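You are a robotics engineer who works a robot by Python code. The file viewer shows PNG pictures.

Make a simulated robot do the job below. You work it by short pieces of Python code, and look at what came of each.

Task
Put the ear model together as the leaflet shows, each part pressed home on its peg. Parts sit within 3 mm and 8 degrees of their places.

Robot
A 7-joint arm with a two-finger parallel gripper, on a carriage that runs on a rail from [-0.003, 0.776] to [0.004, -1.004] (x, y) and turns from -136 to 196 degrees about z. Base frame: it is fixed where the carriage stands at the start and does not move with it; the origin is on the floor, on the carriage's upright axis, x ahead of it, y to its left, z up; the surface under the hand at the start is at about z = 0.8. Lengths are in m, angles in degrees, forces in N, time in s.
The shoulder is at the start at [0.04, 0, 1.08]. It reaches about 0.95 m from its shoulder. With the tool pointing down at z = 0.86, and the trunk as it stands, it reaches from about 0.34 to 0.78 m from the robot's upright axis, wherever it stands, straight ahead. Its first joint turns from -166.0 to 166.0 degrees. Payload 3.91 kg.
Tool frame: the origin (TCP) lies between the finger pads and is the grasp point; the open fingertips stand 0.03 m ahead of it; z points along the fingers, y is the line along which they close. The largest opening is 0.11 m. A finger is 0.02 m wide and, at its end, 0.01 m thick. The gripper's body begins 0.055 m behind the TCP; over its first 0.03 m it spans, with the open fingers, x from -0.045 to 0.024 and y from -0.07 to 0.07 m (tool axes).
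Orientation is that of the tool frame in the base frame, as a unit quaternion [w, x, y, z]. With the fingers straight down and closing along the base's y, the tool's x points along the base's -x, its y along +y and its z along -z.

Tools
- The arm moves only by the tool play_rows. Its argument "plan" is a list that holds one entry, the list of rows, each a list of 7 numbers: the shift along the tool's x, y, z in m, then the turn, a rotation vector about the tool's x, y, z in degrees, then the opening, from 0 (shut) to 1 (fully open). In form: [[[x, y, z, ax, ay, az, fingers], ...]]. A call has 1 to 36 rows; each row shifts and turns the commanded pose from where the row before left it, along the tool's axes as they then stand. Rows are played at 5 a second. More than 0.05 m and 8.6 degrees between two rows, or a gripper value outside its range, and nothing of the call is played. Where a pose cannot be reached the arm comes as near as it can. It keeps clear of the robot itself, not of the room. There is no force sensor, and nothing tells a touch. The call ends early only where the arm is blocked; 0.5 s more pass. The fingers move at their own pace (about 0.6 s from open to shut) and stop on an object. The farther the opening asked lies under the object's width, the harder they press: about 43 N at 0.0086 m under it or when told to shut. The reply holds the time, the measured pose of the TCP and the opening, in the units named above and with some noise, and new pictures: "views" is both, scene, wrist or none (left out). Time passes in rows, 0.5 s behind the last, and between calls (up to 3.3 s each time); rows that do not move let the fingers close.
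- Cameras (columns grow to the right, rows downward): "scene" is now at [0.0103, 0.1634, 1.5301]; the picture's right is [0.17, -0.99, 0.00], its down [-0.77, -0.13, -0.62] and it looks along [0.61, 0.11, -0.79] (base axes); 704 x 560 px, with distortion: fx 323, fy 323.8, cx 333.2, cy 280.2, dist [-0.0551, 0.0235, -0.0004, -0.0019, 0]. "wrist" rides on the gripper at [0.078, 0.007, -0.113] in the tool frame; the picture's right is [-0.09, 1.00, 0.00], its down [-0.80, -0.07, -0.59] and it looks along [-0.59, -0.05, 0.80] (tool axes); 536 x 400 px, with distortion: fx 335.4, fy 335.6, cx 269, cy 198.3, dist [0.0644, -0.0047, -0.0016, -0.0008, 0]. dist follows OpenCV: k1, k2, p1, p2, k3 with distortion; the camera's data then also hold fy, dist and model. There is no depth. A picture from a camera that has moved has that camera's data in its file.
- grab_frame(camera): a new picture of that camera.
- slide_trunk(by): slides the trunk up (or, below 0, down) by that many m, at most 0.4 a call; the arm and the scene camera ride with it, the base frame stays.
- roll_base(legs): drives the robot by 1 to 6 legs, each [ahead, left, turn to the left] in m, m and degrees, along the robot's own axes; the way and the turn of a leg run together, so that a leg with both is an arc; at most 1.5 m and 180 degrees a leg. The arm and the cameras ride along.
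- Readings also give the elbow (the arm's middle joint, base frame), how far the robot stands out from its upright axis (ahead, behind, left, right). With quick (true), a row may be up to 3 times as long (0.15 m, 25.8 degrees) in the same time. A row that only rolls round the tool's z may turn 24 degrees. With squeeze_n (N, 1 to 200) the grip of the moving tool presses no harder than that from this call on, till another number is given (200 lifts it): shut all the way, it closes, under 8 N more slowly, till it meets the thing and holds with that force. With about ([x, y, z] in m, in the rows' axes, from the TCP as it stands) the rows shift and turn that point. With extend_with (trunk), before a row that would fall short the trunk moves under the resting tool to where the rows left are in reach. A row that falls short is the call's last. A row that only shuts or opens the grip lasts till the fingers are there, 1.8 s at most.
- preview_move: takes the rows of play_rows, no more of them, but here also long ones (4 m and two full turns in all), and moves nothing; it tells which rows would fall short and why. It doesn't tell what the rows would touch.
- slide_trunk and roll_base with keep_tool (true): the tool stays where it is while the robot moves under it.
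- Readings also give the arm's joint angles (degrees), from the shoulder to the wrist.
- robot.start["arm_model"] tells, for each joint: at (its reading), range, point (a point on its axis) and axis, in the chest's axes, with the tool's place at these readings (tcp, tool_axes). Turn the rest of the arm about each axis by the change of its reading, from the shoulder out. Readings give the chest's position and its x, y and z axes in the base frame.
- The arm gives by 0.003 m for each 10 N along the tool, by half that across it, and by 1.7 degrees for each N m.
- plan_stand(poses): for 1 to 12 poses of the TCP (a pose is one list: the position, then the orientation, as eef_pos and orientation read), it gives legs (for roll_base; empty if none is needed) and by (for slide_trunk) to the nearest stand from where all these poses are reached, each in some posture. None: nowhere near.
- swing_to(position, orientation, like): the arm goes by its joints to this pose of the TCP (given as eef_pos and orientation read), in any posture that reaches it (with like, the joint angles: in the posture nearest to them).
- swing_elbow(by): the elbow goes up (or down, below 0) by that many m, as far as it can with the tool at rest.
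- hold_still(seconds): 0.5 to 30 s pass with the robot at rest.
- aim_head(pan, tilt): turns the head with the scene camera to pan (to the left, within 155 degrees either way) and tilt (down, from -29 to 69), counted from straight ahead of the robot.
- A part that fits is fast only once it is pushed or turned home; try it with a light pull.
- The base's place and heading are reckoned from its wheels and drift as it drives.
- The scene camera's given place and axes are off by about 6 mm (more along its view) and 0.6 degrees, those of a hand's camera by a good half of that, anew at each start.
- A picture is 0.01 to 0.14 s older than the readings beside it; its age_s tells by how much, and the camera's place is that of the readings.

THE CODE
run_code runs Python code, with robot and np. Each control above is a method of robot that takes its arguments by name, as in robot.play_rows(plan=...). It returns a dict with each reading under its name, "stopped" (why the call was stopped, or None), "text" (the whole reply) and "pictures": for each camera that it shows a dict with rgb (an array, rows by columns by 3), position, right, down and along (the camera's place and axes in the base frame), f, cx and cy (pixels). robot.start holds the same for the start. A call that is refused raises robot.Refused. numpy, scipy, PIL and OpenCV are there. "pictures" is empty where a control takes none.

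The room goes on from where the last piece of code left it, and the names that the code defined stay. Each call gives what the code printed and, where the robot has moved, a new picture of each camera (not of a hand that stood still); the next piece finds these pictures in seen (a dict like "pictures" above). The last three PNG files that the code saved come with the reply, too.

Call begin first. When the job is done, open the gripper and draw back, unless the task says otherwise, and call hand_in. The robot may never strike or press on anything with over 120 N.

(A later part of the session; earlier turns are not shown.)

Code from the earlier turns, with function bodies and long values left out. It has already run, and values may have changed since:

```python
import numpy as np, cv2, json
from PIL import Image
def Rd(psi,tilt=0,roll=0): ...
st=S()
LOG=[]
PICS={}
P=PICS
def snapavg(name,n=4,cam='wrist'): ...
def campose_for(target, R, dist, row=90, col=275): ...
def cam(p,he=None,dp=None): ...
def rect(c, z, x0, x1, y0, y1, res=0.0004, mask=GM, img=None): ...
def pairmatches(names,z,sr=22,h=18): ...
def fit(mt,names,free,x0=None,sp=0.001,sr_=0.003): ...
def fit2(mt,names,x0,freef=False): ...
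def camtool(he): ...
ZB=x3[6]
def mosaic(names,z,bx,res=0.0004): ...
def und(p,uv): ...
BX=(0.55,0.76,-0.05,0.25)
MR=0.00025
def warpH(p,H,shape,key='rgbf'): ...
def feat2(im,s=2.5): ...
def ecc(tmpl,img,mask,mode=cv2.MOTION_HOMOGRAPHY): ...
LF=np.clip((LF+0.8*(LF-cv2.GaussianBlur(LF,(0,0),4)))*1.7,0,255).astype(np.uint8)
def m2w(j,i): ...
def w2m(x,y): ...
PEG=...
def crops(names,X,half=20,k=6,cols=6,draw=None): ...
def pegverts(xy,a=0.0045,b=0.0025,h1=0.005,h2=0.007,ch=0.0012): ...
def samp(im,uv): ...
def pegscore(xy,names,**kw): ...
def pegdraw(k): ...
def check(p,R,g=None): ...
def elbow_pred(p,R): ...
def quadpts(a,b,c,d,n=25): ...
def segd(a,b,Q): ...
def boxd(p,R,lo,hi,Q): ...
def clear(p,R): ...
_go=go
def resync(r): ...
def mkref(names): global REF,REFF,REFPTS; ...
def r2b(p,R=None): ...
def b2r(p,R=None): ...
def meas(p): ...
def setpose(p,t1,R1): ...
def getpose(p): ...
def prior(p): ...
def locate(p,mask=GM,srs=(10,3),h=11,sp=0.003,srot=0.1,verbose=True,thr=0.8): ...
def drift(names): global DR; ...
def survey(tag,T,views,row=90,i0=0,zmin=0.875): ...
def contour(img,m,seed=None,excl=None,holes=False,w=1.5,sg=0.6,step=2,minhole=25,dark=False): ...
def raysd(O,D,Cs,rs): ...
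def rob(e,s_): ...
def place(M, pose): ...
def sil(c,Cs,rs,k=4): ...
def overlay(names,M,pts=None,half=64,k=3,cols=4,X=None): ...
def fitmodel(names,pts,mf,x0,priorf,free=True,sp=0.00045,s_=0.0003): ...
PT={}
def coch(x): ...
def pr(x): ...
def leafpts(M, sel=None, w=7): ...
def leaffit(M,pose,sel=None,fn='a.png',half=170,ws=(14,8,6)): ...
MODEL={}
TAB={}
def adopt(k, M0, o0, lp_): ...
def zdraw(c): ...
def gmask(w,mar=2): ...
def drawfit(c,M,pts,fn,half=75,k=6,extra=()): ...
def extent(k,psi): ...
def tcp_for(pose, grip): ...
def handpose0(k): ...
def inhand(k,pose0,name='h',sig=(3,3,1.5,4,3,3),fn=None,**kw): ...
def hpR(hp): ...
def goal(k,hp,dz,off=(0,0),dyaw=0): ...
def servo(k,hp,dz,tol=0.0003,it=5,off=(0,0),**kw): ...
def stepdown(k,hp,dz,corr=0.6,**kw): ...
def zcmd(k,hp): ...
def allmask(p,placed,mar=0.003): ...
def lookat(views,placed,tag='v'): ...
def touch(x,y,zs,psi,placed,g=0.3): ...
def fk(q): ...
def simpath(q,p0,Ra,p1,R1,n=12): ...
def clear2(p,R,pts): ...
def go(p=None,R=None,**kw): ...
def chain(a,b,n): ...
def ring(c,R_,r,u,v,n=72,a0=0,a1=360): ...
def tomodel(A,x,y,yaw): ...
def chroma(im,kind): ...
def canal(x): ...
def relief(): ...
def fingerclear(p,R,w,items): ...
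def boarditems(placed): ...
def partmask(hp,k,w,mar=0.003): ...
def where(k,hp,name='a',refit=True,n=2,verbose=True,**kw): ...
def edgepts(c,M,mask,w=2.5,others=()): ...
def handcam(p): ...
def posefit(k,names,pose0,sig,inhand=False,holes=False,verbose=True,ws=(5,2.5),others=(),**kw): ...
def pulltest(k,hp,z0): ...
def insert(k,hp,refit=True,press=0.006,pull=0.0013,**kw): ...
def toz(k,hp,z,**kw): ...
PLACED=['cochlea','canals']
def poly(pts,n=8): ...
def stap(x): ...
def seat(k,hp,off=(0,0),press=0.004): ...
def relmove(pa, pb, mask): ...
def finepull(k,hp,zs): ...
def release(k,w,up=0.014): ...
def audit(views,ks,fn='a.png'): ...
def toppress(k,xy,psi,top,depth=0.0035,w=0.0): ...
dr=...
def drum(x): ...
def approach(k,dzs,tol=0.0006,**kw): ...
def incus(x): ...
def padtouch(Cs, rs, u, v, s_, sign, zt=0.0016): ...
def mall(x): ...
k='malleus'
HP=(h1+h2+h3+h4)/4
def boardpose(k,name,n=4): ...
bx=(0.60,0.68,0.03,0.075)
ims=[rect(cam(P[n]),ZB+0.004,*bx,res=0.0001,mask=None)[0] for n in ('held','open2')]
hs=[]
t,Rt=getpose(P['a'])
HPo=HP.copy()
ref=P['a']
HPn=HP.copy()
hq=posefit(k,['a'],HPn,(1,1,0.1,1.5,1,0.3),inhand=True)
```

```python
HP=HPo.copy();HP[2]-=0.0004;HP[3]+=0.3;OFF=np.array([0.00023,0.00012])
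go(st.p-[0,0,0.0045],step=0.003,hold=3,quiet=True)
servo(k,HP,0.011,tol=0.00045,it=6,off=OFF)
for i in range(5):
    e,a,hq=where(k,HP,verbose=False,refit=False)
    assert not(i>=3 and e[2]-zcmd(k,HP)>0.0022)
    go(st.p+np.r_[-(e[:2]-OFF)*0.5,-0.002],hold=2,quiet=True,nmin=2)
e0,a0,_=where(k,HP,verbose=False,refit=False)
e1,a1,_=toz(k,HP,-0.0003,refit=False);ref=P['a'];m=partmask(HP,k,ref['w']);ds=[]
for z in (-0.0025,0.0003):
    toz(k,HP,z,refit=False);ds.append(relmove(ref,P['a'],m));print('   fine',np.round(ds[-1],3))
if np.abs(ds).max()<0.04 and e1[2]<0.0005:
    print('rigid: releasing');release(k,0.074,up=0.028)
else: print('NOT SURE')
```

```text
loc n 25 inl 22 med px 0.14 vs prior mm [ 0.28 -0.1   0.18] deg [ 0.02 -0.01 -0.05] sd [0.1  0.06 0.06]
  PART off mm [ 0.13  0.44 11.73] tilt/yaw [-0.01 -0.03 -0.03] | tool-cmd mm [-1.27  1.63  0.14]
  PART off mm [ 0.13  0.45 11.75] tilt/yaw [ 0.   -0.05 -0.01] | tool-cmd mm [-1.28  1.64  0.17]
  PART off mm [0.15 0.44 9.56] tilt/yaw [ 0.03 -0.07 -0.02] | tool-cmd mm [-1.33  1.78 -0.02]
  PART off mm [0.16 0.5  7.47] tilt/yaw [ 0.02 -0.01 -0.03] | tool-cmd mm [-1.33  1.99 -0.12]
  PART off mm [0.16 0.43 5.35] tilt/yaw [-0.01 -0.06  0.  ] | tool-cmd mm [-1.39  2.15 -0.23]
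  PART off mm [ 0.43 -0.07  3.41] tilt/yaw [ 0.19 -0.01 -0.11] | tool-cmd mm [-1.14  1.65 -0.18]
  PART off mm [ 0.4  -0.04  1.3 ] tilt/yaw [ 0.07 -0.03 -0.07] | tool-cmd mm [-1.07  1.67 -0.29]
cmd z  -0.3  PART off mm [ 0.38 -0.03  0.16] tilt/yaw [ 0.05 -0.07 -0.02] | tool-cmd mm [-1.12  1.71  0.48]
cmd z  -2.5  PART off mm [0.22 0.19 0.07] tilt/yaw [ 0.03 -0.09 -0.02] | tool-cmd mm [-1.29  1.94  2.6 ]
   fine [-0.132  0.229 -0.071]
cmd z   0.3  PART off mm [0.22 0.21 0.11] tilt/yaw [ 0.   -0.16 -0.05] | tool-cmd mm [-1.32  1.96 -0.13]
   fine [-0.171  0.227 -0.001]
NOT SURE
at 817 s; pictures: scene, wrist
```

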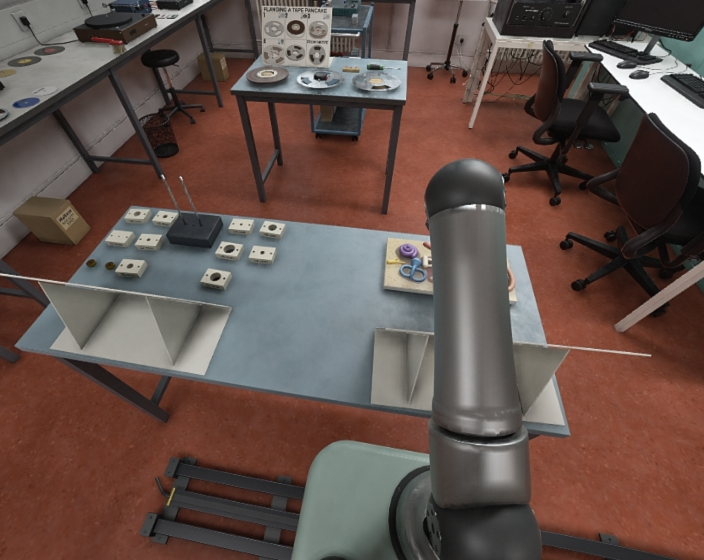

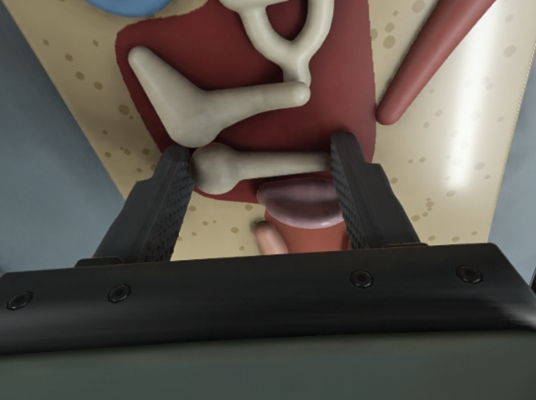

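```python
where(k,HP,verbose=False,refit=False,n=4);ref=P['a'];ds=[]
for z in (-0.003,-0.0003):
    toz(k,HP,z,refit=False,n=4);ds.append(relmove(ref,P['a'],m));print('   fine',np.round(ds[-1],3))
if np.abs(ds).max()<0.04:
    print('rigid: releasing');release(k,0.074,up=0.028)
else: print('NOT SURE')
```

```text
PART off mm [0.22 0.21 0.11] tilt/yaw [ 0.   -0.17 -0.04] | tool-cmd mm [-1.33  1.96 -0.13]
cmd z  -3.0  PART off mm [0.22 0.19 0.08] tilt/yaw [ 0.1  -0.06 -0.02] | tool-cmd mm [-1.27  1.9   3.1 ]
   fine [ 0.    -0.013 -0.041]
cmd z  -0.3  PART off mm [0.19 0.17 0.09] tilt/yaw [ 0.1  -0.17 -0.01] | tool-cmd mm [-1.36  1.89  0.45]
   fine [-0.011 -0.028  0.012]
NOT SURE
at 819 s; pictures: scene, wrist
```

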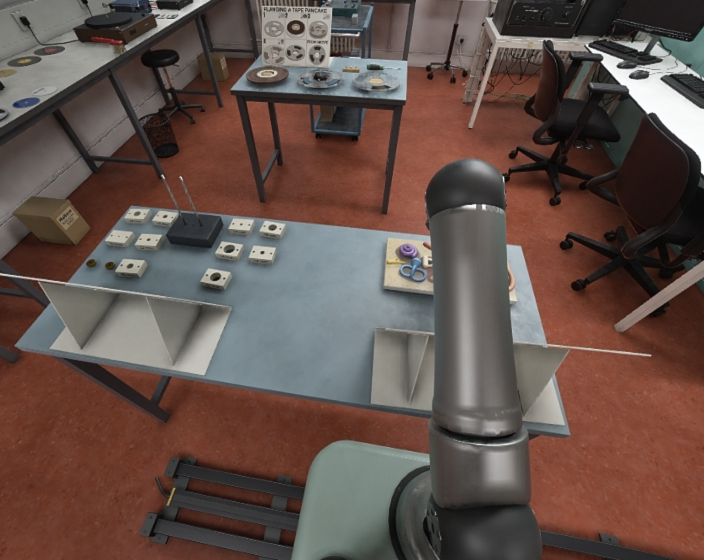

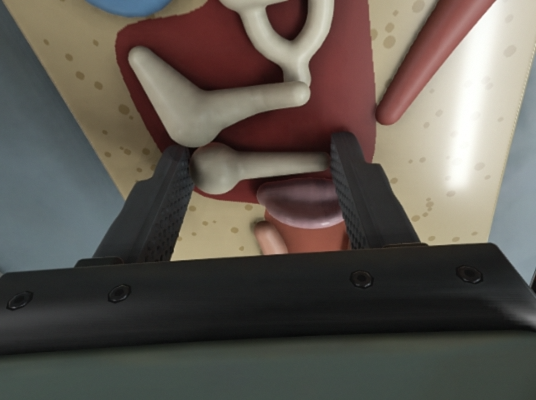

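```python
boardpose(k,'held4')
_go(g=0.074/0.11,hold=3,quiet=True)
boardpose(k,'open4');boardpose(k,'open5')
def partshift(na,nb,k):
    out=[]
    for kk in (k,'incus'):
        Cs,rs=place(MODEL[kk],np.r_[PEG[kk],ZB,0]);oth=[place(MODEL[o],np.r_[PEG[o],ZB,0]) for o in PEG if o!=kk]
        ps=[posefit(kk,[n],np.r_[PEG[kk],ZB,0],[2,2,0.01,3,0.01,0.01],verbose=False,others=oth) for n in (na,nb)]
        print(kk,na,'->',nb,np.round((ps[1]-ps[0])[[0,1,3]]*[1e3,1e3,1],2))
for a_ in ('open1','open2','open3'): partshift(a_,'open5',k)
partshift('held','held4',k);partshift('held3','held4',k)
```

```text
held4 off mm [ 0.07 -0.12] yaw 0.15 tool [-1.35  1.89  0.45]
open4 off mm [ 0.11 -0.08] yaw 0.08 tool [-1.91  0.72  0.48]
open5 off mm [ 0.11 -0.1 ] yaw 0.13 tool [-1.9   0.72  0.48]
malleus open1 -> open5 [-0.21 -0.25  0.27]
incus open1 -> open5 [-0.01 -0.   -0.  ]
malleus open2 -> open5 [-0.25 -0.2   0.12]
incus open2 -> open5 [-0.01 -0.01 -0.  ]
malleus open3 -> open5 [-0.29 -0.23  0.1 ]
incus open3 -> open5 [0. 0. 0.]
malleus held -> held4 [-0.46 -0.19 -0.05]
incus held -> held4 [ 0.   -0.01  0.01]
malleus held3 -> held4 [ 0.   -0.03 -0.02]
incus held3 -> held4 [-0.01 -0.01  0.01]
at 820 s; pictures: scene, wrist
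```

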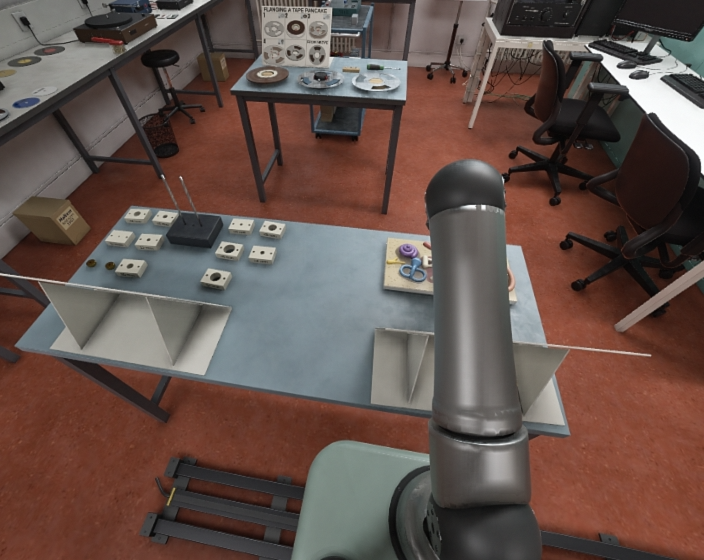

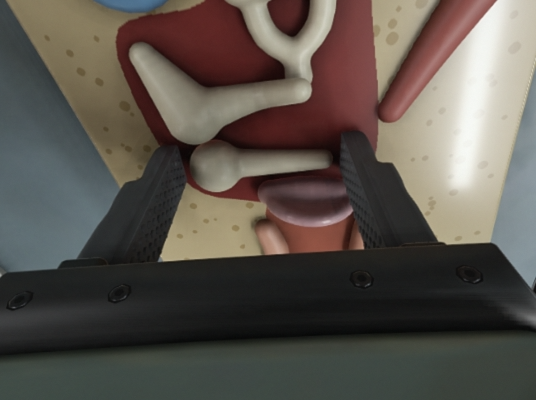

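```python
_go(st.p+[0,0,0.028],step=0.003,quiet=True)
go(st.p+[0,0,0.045],step=0.012,hold=1,quiet=True);PLACED.append(k)
go(g=1.0,hold=2,quiet=True)
ws=lookat([(0.645,0.12,0.925,-90),(0.655,0.135,0.925,-40),(0.665,0.14,0.925,10)],PLACED,tag='w')
for kk in ('cochlea','canals','stapes'):
    oth=[place(MODEL[o],np.r_[PEG[o],ZB,0]) for o in PLACED if o!=kk]
    ps=[posefit(kk,vs_,np.r_[PEG[kk],ZB+0.0003,0],[3,3,3,5,0.01,0.01],verbose=False,others=oth) for vs_ in (['v0','v1','v2'],ws)]
    print(kk,'change since step 4, mm/deg',np.round((ps[1]-ps[0])[:4]*[1e3,1e3,1e3,1],2))
fs=ws+lookat([(0.635,0.06,0.93,20),(0.63,0.07,0.93,90),(0.635,0.16,0.93,90),(0.635,0.14,0.94,170),(0.635,0.06,0.93,170)],PLACED,tag='f')
res={}
for kk in ('cochlea','canals','stapes','drum','incus','malleus'):
    oth=[place(MODEL[o],np.r_[PEG[o],ZB,0]) for o in PLACED if o!=kk]
    use=[n for n in fs if len(edgepts(cam(P[n]),place(MODEL[kk],np.r_[PEG[kk],ZB,0]),gmask(0.11),3,oth))>25] if True else fs
    ps=posefit(kk,use,np.r_[PEG[kk],ZB+0.0003,0],[3,3,3,5,3,3],verbose=False,others=oth);res[kk]=ps
    print('%-8s'%kk,len(use),'views; off mm',np.round((ps[:3]-np.r_[PEG[kk],ZB])*1e3,2),'yaw, tilt',np.round(ps[3:],2))
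```

```text
loc n 49 inl 49 med px 0.07 vs prior mm [ 0.67 -0.67 -0.14] deg [-0.02 -0.03 -0.05] sd [0.14 0.1  0.1 ]
loc n 55 inl 54 med px 0.08 vs prior mm [ 0.32 -0.39  0.87] deg [ 0.05  0.02 -0.05] sd [0.12 0.11 0.06]
loc n 25 inl 25 med px 0.07 vs prior mm [-0.38 -0.81 -0.31] deg [ 0.06  0.01 -0.08] sd [0.16 0.17 0.14]
cochlea change since step 4, mm/deg [-0.09 -0.01  0.15 -0.05]
canals change since step 4, mm/deg [-0.04  0.03  0.06  0.01]
stapes change since step 4, mm/deg [-0.03  0.01  0.06 -0.03]
loc n 55 inl 54 med px 0.10 vs prior mm [ 0.97 -0.92 -0.  ] deg [ 0.07  0.04 -0.03] sd [0.12 0.12 0.09]
loc n 51 inl 50 med px 0.06 vs prior mm [-0.17 -1.09  0.26] deg [-0.01  0.02 -0.08] sd [0.15 0.11 0.08]
loc n 34 inl 34 med px 0.05 vs prior mm [ 0.17 -0.96  0.73] deg [-0.04  0.03 -0.01] sd [0.19 0.16 0.1 ]
loc n 44 inl 43 med px 0.05 vs prior mm [ 0.33 -0.98 -1.01] deg [-0.03  0.01 -0.1 ] sd [0.17 0.17 0.09]
loc n 33 inl 33 med px 0.08 vs prior mm [ 1.13 -0.25 -0.15] deg [-0.02 -0.01 -0.02] sd [0.19 0.16 0.15]
cochlea  8 views; off mm [0.26 0.15 0.01] yaw, tilt [ 0.27 -0.18 -0.4 ]
canals   8 views; off mm [ 0.26  0.24 -0.52] yaw, tilt [0.56 0.22 0.94]
stapes   8 views; off mm [ 0.41  0.09 -0.11] yaw, tilt [-0.55 -0.64 -0.36]
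Traceback (most recent call last):
  File "code97", line 14, in <module>
    use=[n for n in fs if len(edgepts(cam(P[n]),place(MODEL[kk],np.r_[PEG[kk],ZB,0]),gmask(0.11),3,oth))>25] if True else fs
                              ~~~~~~~^^^^^^^^^^^^^^^^^^^^^^^^^^^^^^^^^^^^^^^^^^^^^^^^^^^^^^^^^^^^^^^^^^
  File "code43", line 10, in edgepts
    D=ray(c,uv+nn*2.0);O=np.tile(c['position'],(len(D),1));ce=Cs.mean(0);ok=raysd(O-ce,D,Cs-ce,rs)>0.0003
  File "code2", line 9, in ray
    n=cv2.undistortPoints(np.array(uv,float).reshape(-1,1,2),Kof(p),np.array(p['dist'],float)).reshape(-1,2)
      ~~~~~~~~~~~~~~~~~~~^^^^^^^^^^^^^^^^^^^^^^^^^^^^^^^^^^^^^^^^^^^^^^^^^^^^^^^^^^^^^^^^^^^^^
cv2.error: OpenCV(4.12.0) /io/opencv/modules/calib3d/src/undistort.dispatch.cpp:347: error: (-215:Assertion failed) CV_IS_MAT(_src) && CV_IS_MAT(_dst) && (_src->rows == 1 || _src->cols == 1) && (_dst->rows == 1 || _dst->cols == 1) && _src->cols + _src->rows - 1 == _dst->rows + _dst->cols - 1 && (CV_MAT_TYPE(_src->type) == CV_32FC2 || CV_MAT_TYPE(_src->type) == CV_64FC2) && (CV_MAT_TYPE(_dst->type) == CV_32FC2 || CV_MAT_TYPE(_dst->type) == CV_64FC2) in function 'cvUndistortPointsInternal'
at 839 s; pictures: scene, wrist
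```

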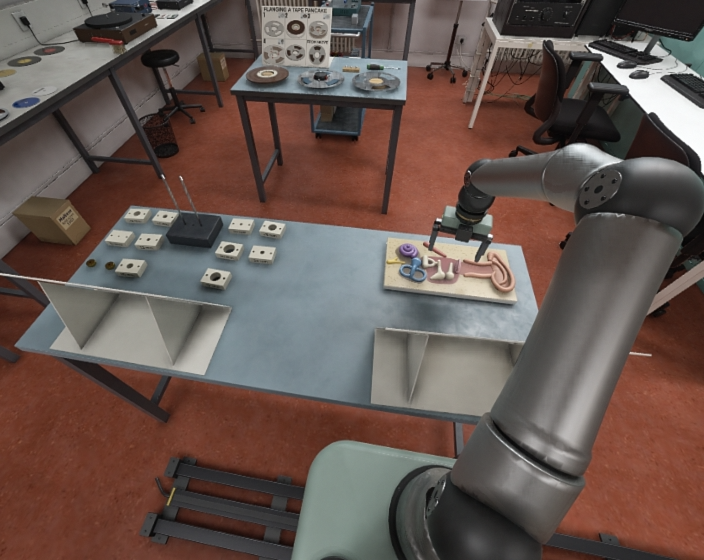

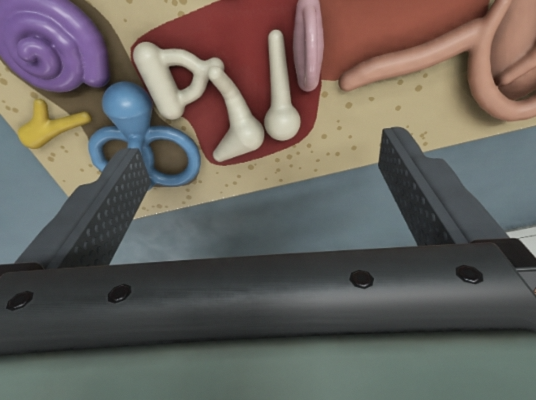

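```python
def nedge(n,kk,oth):
    try: return len(edgepts(cam(P[n]),place(MODEL[kk],np.r_[PEG[kk],ZB,0]),gmask(0.11),3,oth))
    except Exception: return 0
for kk in ('cochlea','canals','stapes','drum','incus','malleus'):
    oth=[place(MODEL[o],np.r_[PEG[o],ZB,0]) for o in PLACED if o!=kk]
    use=[n for n in fs if nedge(n,kk,oth)>40]
    ps=posefit(kk,use,np.r_[PEG[kk],ZB+0.0003,0],[3,3,3,5,3,3],verbose=False,others=oth);res[kk]=ps
    print('%-8s'%kk,len(use),'views; off mm',np.round((ps[:3]-np.r_[PEG[kk],ZB])*1e3,2),'yaw, tilt',np.round(ps[3:],2))
R=Rd(180,16);p=campose_for([0.655,0.11,0.825],R,0.36,row=80);print(p)
go([0.60,0.10,1.0],Rd(178));go(p,R,hold=3)
q=snapavg('final',3);locate(q,mask=allmask(q,PLACED))
im,_=rect(cam(q),ZB+0.005,*BX,res=MR)
Image.fromarray(np.hstack([LF[100:800,200:1130],im[100:800,200:1130]])).resize((1674,630)).save('a.png')
```

```text
cochlea  8 views; off mm [0.26 0.15 0.01] yaw, tilt [ 0.27 -0.18 -0.4 ]
canals   8 views; off mm [ 0.26  0.24 -0.52] yaw, tilt [0.56 0.22 0.94]
stapes   8 views; off mm [ 0.41  0.09 -0.11] yaw, tilt [-0.55 -0.64 -0.36]
drum     7 views; off mm [0.26 0.02 1.63] yaw, tilt [-0.1  -1.89 -3.81]
incus    7 views; off mm [ 0.51 -0.17  0.55] yaw, tilt [-0.32 -0.65  0.26]
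malleus  7 views; off mm [0.32 0.19 0.24] yaw, tilt [ 0.32  1.01 -0.41]
[0.6191 0.1134 1.0548]
t 840.5 pos [0.5998 0.1007 0.9993] err mm [-0.2  0.7 -0.7] rot err [ 0.11 -0.   -0.06] w 0.1097 j [25.0, 38.2, 35.3, 90.7, -24.5, 59.0, -161.2] stopped None
t 841.8 pos [0.6164 0.1145 1.0546] err mm [-2.7  1.1 -0.2] rot err [-0.02  0.26  0.11] w 0.1097 j [27.1, 29.5, 37.5, 96.4, -26.1, 45.8, -160.5] stopped None
loc n 65 inl 65 med px 0.06 vs prior mm [ 0.65 -0.67 -1.05] deg [ 0.03 -0.01 -0.08] sd [0.35 0.31 0.12]
at 842 s; pictures: scene, wrist, a.png
```

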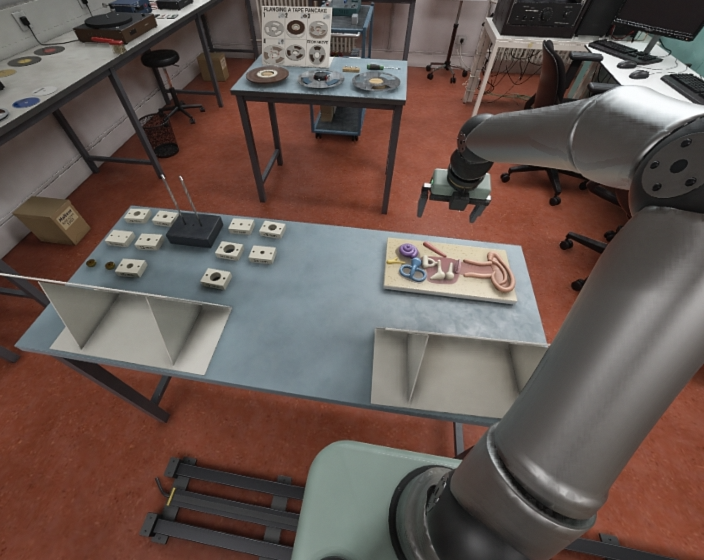

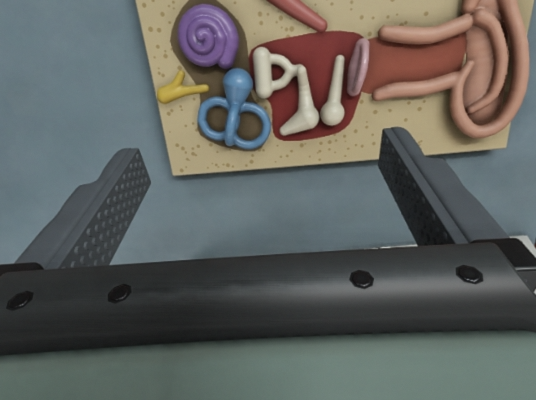

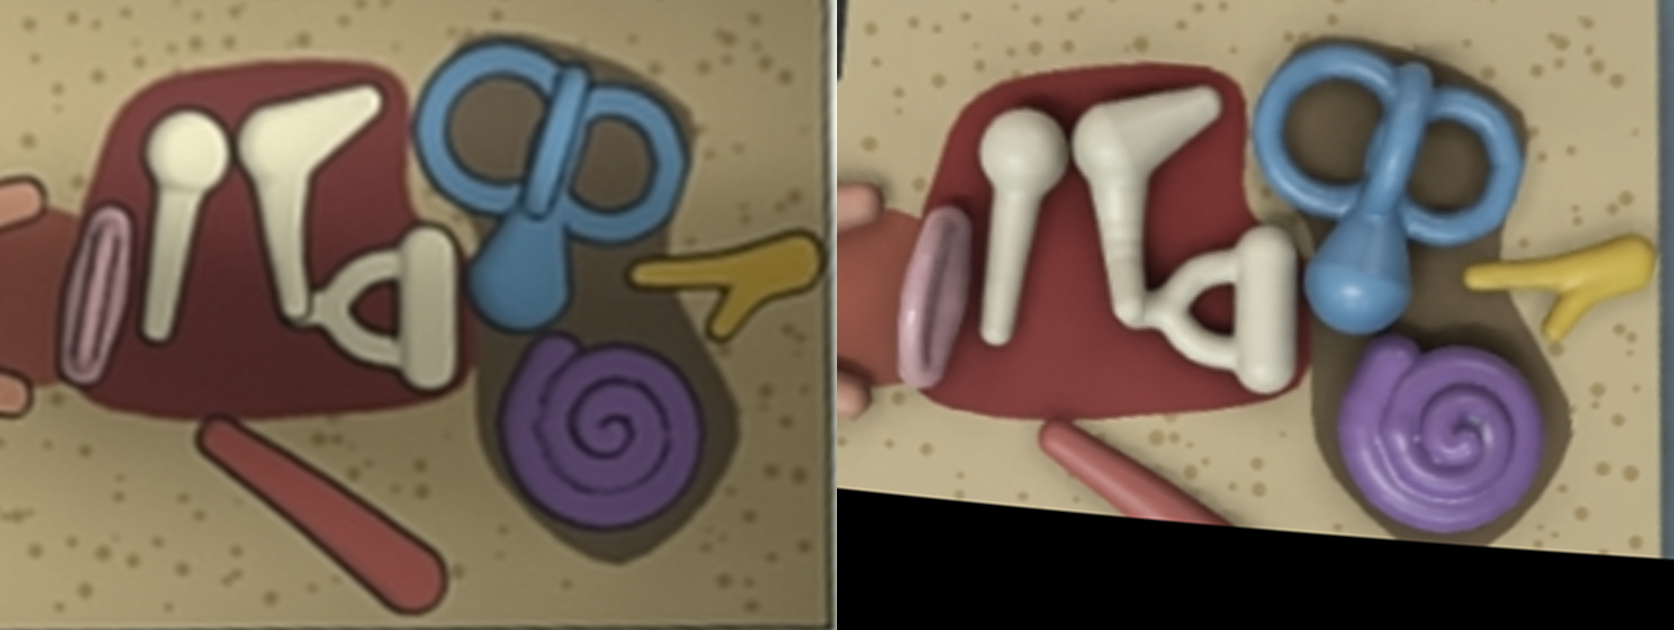

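```python
kk='drum';oth=[place(MODEL[o],np.r_[PEG[o],ZB,0]) for o in PLACED if o!=kk]
ps=posefit(kk,dr,TAB[kk],[3,3,3,5,3,3],verbose=False);print('control on table',np.round((ps-np.r_[TAB[kk],0,0])*[1e3,1e3,1e3,1,1,1],2))
go([0.62,0.08,0.97],Rd(90))
T=np.r_[PEG[kk],ZB+0.01];ob=[]
for i,(psi,ti,d) in enumerate([(80,-25,0.23),(80,0,0.22),(-10,-20,0.23),(-100,-20,0.23)]):
    R=Rd(psi,ti);p=campose_for(T,R,d,row=95);p[2]=max(p[2],0.91)
    try: go(p,R,hold=3,quiet=True)
    except ValueError as ex: print(ex);continue
    q=snapavg('ob%d'%i,3)
    if locate(q,mask=allmask(q,PLACED)) is not None: ob.append('ob%d'%i)
use=[n for n in fs if nedge(n,kk,oth)>40]+ob
Image.fromarray(overlay(use,place(MODEL[kk],np.r_[PEG[kk]+[0.0003,0],ZB+0.0004,0]),half=48,k=4,cols=4)).save('a.png')
```

```text
control on table [ 0.03 -0.09  0.04  0.07 -0.13  0.32]
t 844.7 pos [0.6185 0.0801 0.9697] err mm [-1.5  0.1 -0.3] rot err [ 0.    0.16 -0.16] w 0.1097 j [12.9, 39.1, 15.0, 87.7, -11.6, 54.7, -84.9] stopped None
loc n 61 inl 61 med px 0.08 vs prior mm [ 0.6  -0.04  0.31] deg [ 0.08 -0.01  0.  ] sd [0.11 0.08 0.08]
loc n 52 inl 52 med px 0.08 vs prior mm [0.88 0.42 0.89] deg [0.01 0.01 0.04] sd [0.16 0.12 0.08]
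loc n 33 inl 32 med px 0.06 vs prior mm [-0.16 -0.69  0.39] deg [ 0.04  0.   -0.01] sd [0.19 0.21 0.2 ]
loc n 52 inl 52 med px 0.09 vs prior mm [-0.26  0.43 -0.53] deg [-0.02 -0.   -0.03] sd [0.15 0.11 0.08]
at 854 s; pictures: scene, wrist, a.png
```

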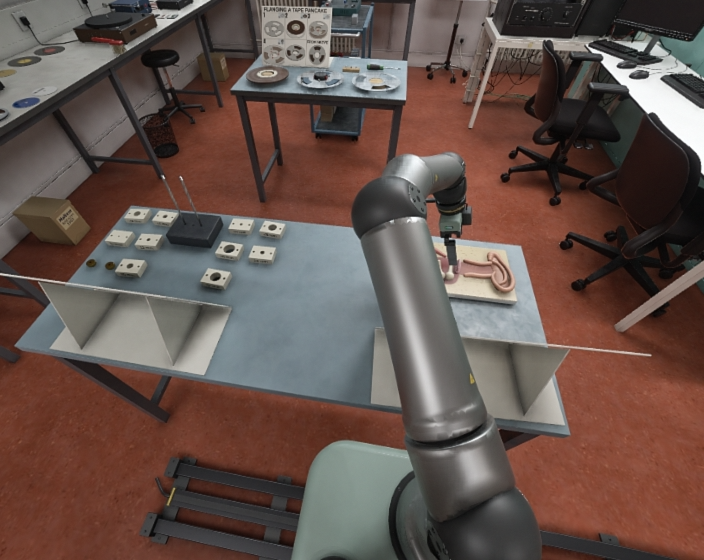

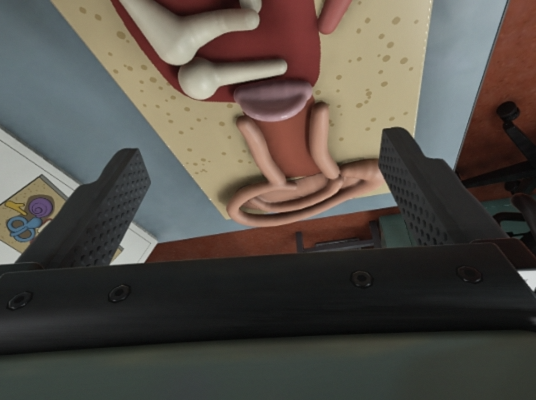

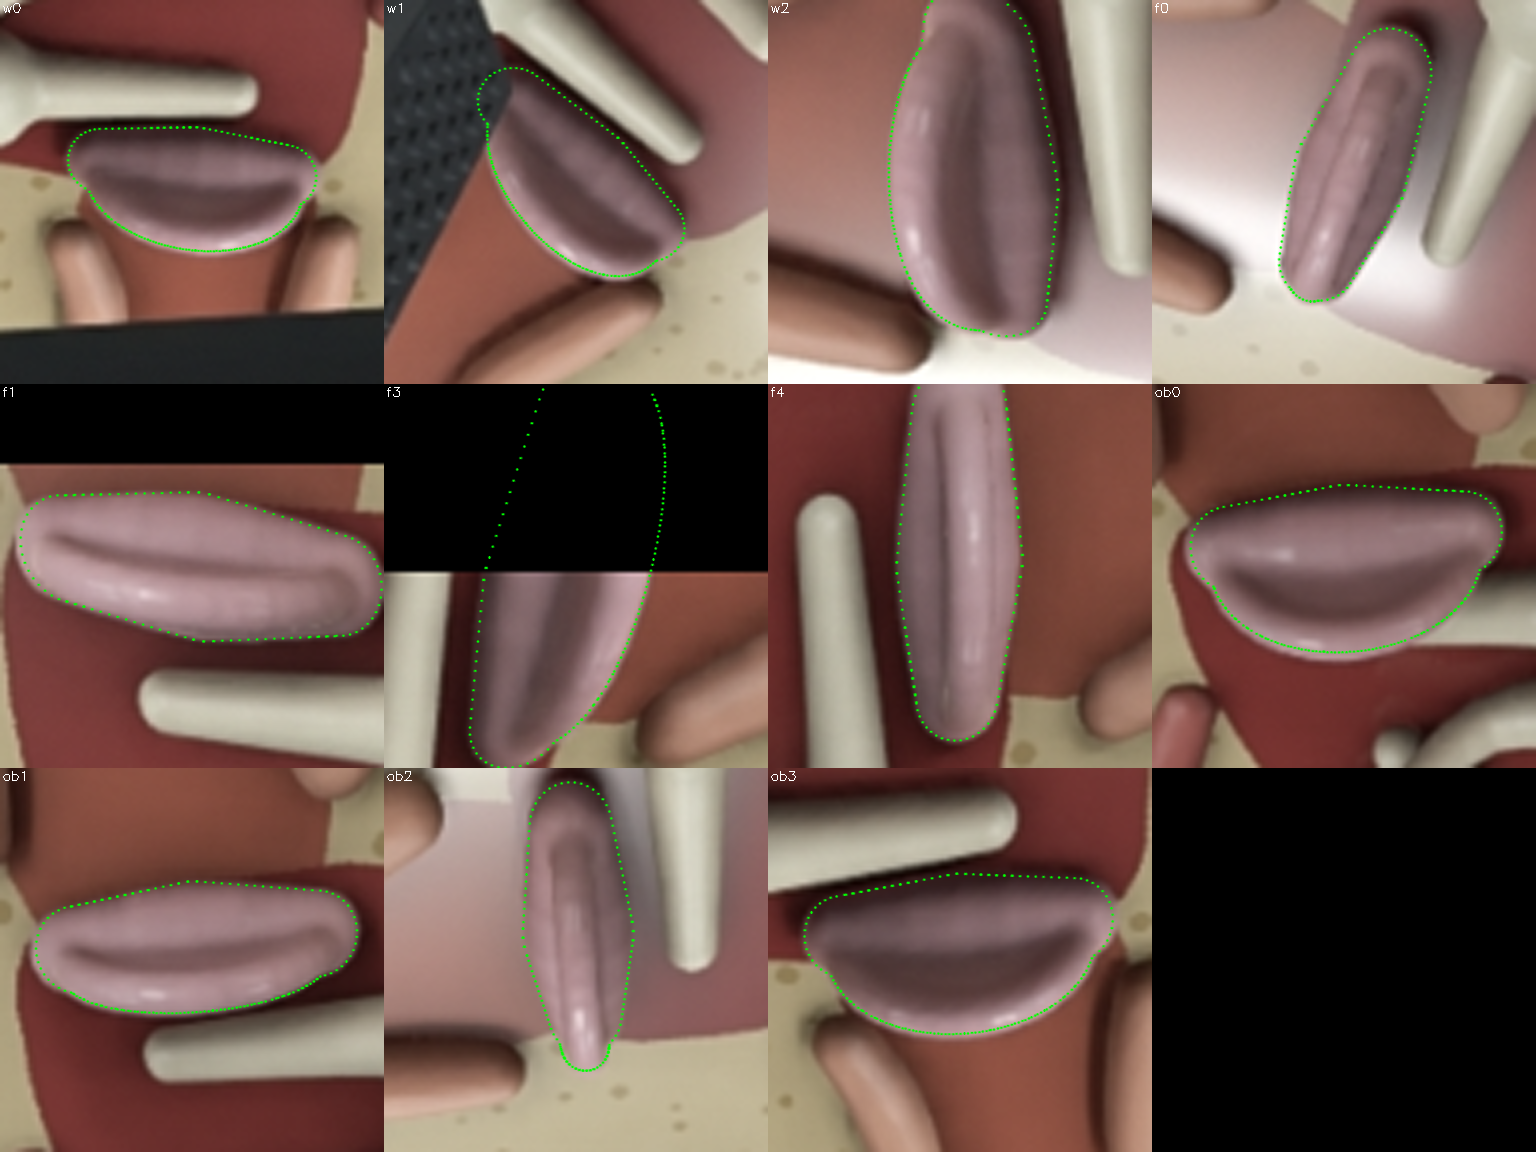

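```python
import inspect
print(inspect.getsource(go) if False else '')
try:
    print(st if not callable(st) else st())
except Exception as e:
    print('st', e)
r = go([0.60,0.12,1.0],Rd(-60))
r = go([0.55,0.2,1.06],Rd(0))
r = robot.hold_still(seconds=1.0)
print(r['text'])
```

```text
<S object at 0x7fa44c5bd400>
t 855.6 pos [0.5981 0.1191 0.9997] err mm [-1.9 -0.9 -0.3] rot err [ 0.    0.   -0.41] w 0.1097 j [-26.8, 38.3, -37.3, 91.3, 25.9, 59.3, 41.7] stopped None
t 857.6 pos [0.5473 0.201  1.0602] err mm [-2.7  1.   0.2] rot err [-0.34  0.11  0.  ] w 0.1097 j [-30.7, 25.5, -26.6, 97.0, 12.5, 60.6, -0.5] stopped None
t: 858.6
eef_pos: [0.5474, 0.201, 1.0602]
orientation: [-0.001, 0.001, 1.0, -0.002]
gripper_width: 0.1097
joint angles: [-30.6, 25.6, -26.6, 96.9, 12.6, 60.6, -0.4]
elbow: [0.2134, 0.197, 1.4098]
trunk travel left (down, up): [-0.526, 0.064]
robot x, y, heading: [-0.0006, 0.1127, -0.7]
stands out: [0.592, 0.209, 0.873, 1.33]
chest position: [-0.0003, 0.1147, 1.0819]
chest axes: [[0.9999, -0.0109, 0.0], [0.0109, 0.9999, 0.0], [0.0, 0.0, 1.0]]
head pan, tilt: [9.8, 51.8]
at 859 s; pictures: scene, wrist
```

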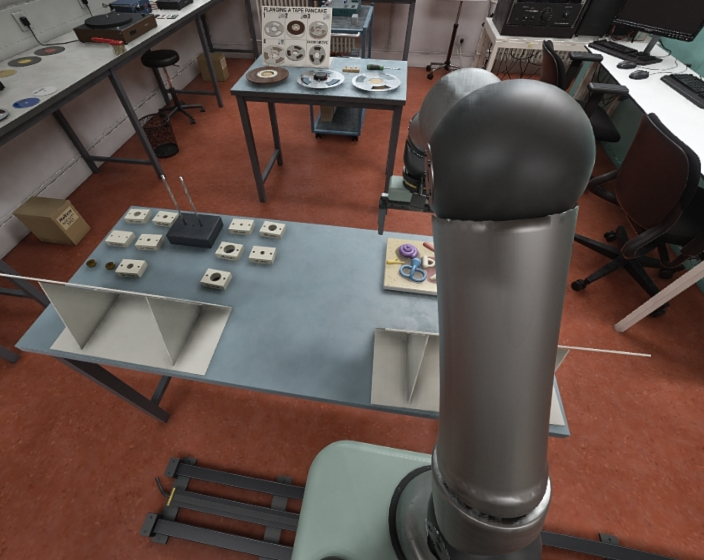

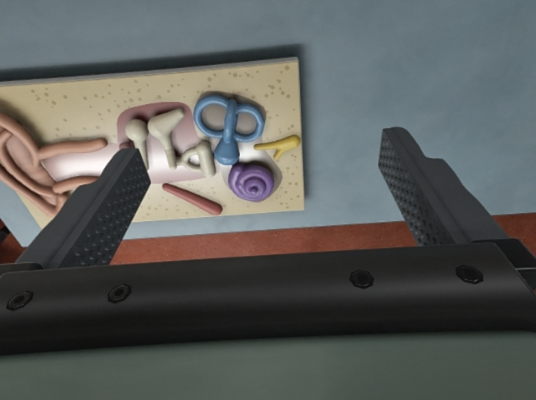

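```python
import inspect
ks=['held','open5','a','t','w0','v0','w1','v1','w2','v2']
ims=[]
for k in ks:
    im=np.array(P[k]['rgb']).astype(np.uint8).copy()
    cv2.putText(im,k,(8,24),cv2.FONT_HERSHEY_SIMPLEX,0.8,(255,255,0),2)
    ims.append(im)
rowsim=[np.hstack(ims[i:i+2]) for i in range(0,4,2)]
Image.fromarray(np.vstack(rowsim)).save('a.png')
rowsim=[np.hstack(ims[i:i+2]) for i in range(4,10,2)]
Image.fromarray(np.vstack(rowsim)).save('b.png')
print(list(P.keys()))
print({k:(type(v), getattr(v,'shape',None)) for k,v in P['w0'].items()})
```

```text
['leaf1', 'leaf2', 'leaf3', 'leaf4', 'leaf5', 'top0', 'top1', 'top2', 'top3', 'fin', 's56', 's67', 'b180', 'b135', 'b90', 'b45', 'b0', 'b-45', 'b-90', 'b-135', 'c0', 'c1', 'c2', 'c3', 'c4', 'c5', 'c6', 'c7', 'c8', 'c9', 'co0', 'co2', 'co3', 'co4', 'sc1', 'd0', 'd1', 'd2', 'd3', 'co5', 'co6', 'co7', 'co8', 'co9', 'co10', 'co11', 'co12', 'g', 'h', 'a', 'v0', 'v1', 'v2', 't', 'ca0', 'ca1', 'ca2', 'ca3', 'ca4', 'ca5', 'ca6', 'ca7', 'ca8', 'ca9', 'ca10', 'ca11', 'sa0', 'sa3', 'sa4', 'sa5', 'sa6', 'sa7', 'sa8', 'sa9', 'sa10', 'sa11', 'sa12', 'sa13', 'dr0', 'dr1', 'dr2', 'dr3', 'dr4', 'dr5', 'dr6', 'dr7', 'dr8', 'dr9', 'dr10', 'dr11', 'dr12', 'dr13', 'e0', 'e1', 'e2', 'e3', 'in0', 'in1', 'in2', 'in3', 'in4', 'in5', 'in7', 'in8', 'in9', 'in13', 'ma0', 'ma1', 'ma2', 'ma3', 'ma4', 'ma5', 'ma6', 'ma7', 'ma8', 'ma10', 'ma12', 'ma13', 'held', 'open1', 'open2', 'open3', 'held2', 'held3', 'held4', 'open4', 'open5', 'w0', 'w1', 'w2', 'f0', 'f1', 'f2', 'f3', 'f4', 'final', 'ob0', 'ob1', 'ob2', 'ob3']
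{'position': (<class 'numpy.ndarray'>, (3,)), 'right': (<class 'numpy.ndarray'>, (3,)), 'down': (<class 'numpy.ndarray'>, (3,)), 'along': (<class 'numpy.ndarray'>, (3,)), 'f': (<class 'float'>, None), 'cx': (<class 'float'>, None), 'cy': (<class 'float'>, None), 'fy': (<class 'float'>, None), 'dist': (<class 'numpy.ndarray'>, (5,)), 'model': (<class 'str'>, None), 'age_s': (<class 'float'>, None), 'rgb': (<class 'numpy.ndarray'>, (400, 536, 3)), 'tcp': (<class 'numpy.ndarray'>, (3,)), 'Rt': (<class 'numpy.ndarray'>, (3, 3)), 'cmd': (<class 'tuple'>, None), 'w': (<class 'float'>, None), 'rgbf': (<class 'numpy.ndarray'>, (400, 536, 3)), 'dp': (<class 'numpy.ndarray'>, (6,))}
at 859 s; pictures: a.png, b.png
```

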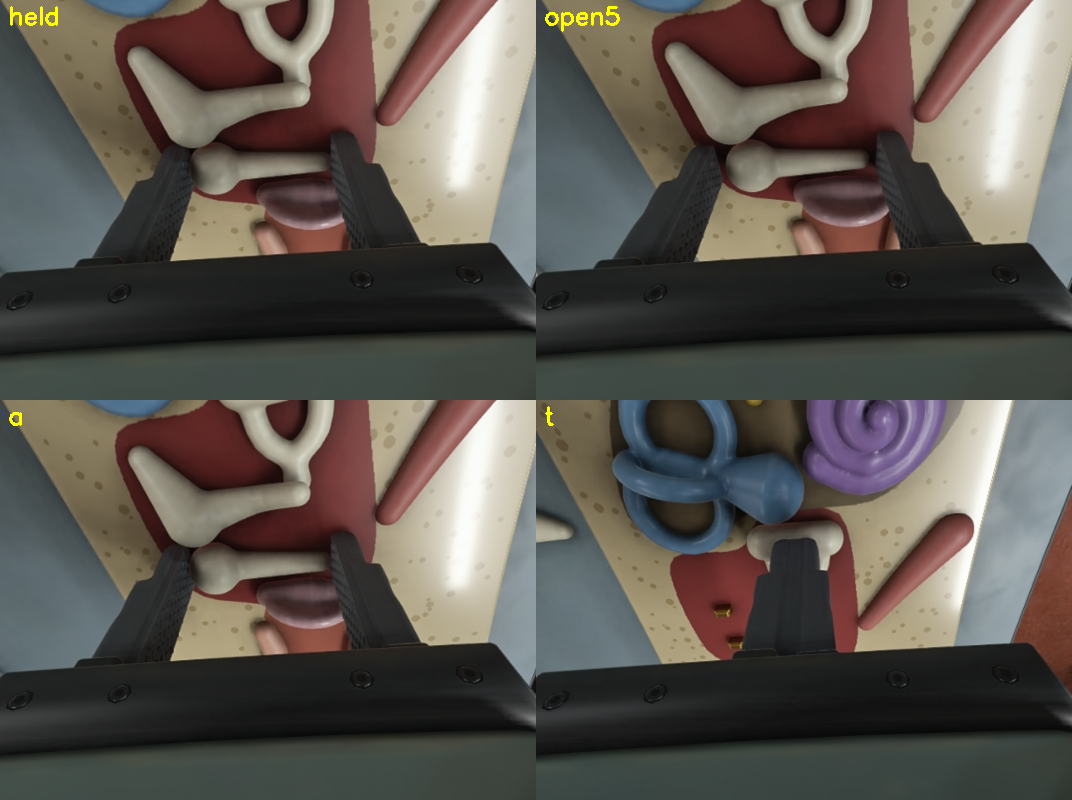

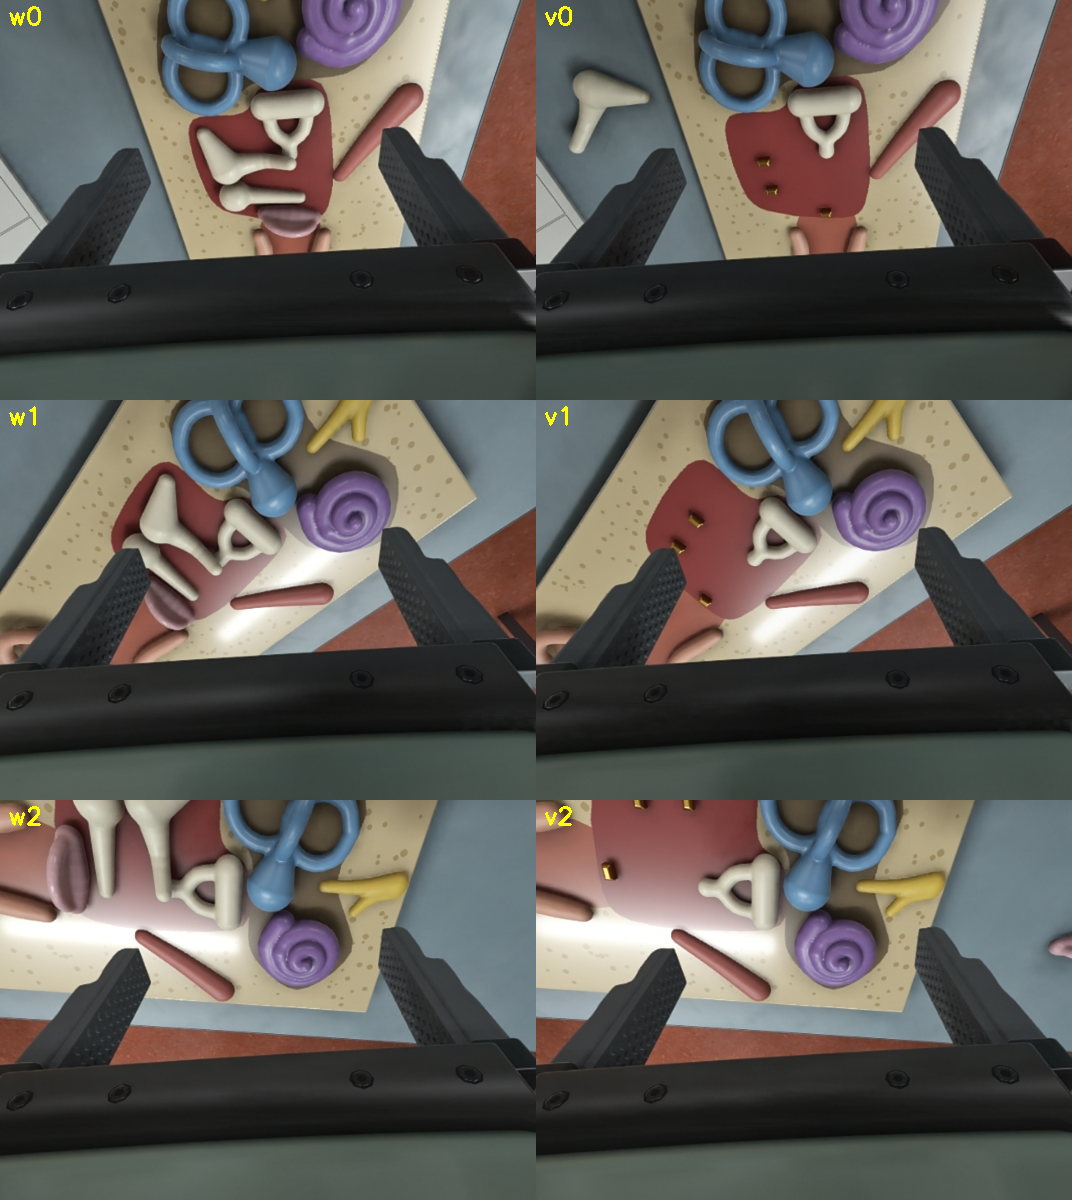

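```python
print(type(PICS), len(PICS), list(PICS.keys())[-20:] if isinstance(PICS,dict) else '')
print(type(LOG), len(LOG))
print([a for a in dir(st) if not a.startswith('_')])
ks=['held','open1','open2','open3','held2','held3','held4','open4','open5','a']
ims=[]
for k in ks:
    im=np.array(P[k]['rgb']).astype(np.uint8)[135:260,235:365]
    im=cv2.resize(im,None,fx=3,fy=3,interpolation=cv2.INTER_CUBIC)
    cv2.putText(im,k,(8,24),cv2.FONT_HERSHEY_SIMPLEX,0.8,(255,255,0),2)
    ims.append(im)
while len(ims)%4: ims.append(np.zeros_like(ims[0]))
Image.fromarray(np.vstack([np.hstack(ims[i:i+4]) for i in range(0,len(ims),4)])).save('a.png')
ims=[]
for k in ['ob0','ob1','ob2','ob3']:
    im=np.array(P[k]['rgb']).astype(np.uint8).copy()
    ims.append(im)
Image.fromarray(np.vstack([np.hstack(ims[i:i+2]) for i in range(0,4,2)])).save('b.png')
import os
print(os.listdir('.'))
print(PLACED['drum'])
print(PEG)
```

```text
<class 'dict'> 140 ['open2', 'open3', 'held2', 'held3', 'held4', 'open4', 'open5', 'w0', 'w1', 'w2', 'f0', 'f1', 'f2', 'f3', 'f4', 'final', 'ob0', 'ob1', 'ob2', 'ob3']
<class 'list'> 0
['R', 'fitcams', 'g', 'last', 'p']
['now.json', '.link', '.new', 'a.png', '.mark', 'c.png', '.shown', 'printed.txt', 'pics', 'b.png']
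Traceback (most recent call last):
  File "code103", line 20, in <module>
    print(PLACED['drum'])
          ~~~~~~^^^^^^^^
TypeError: list indices must be integers or slices, not str
at 859 s; pictures: a.png, b.png
```

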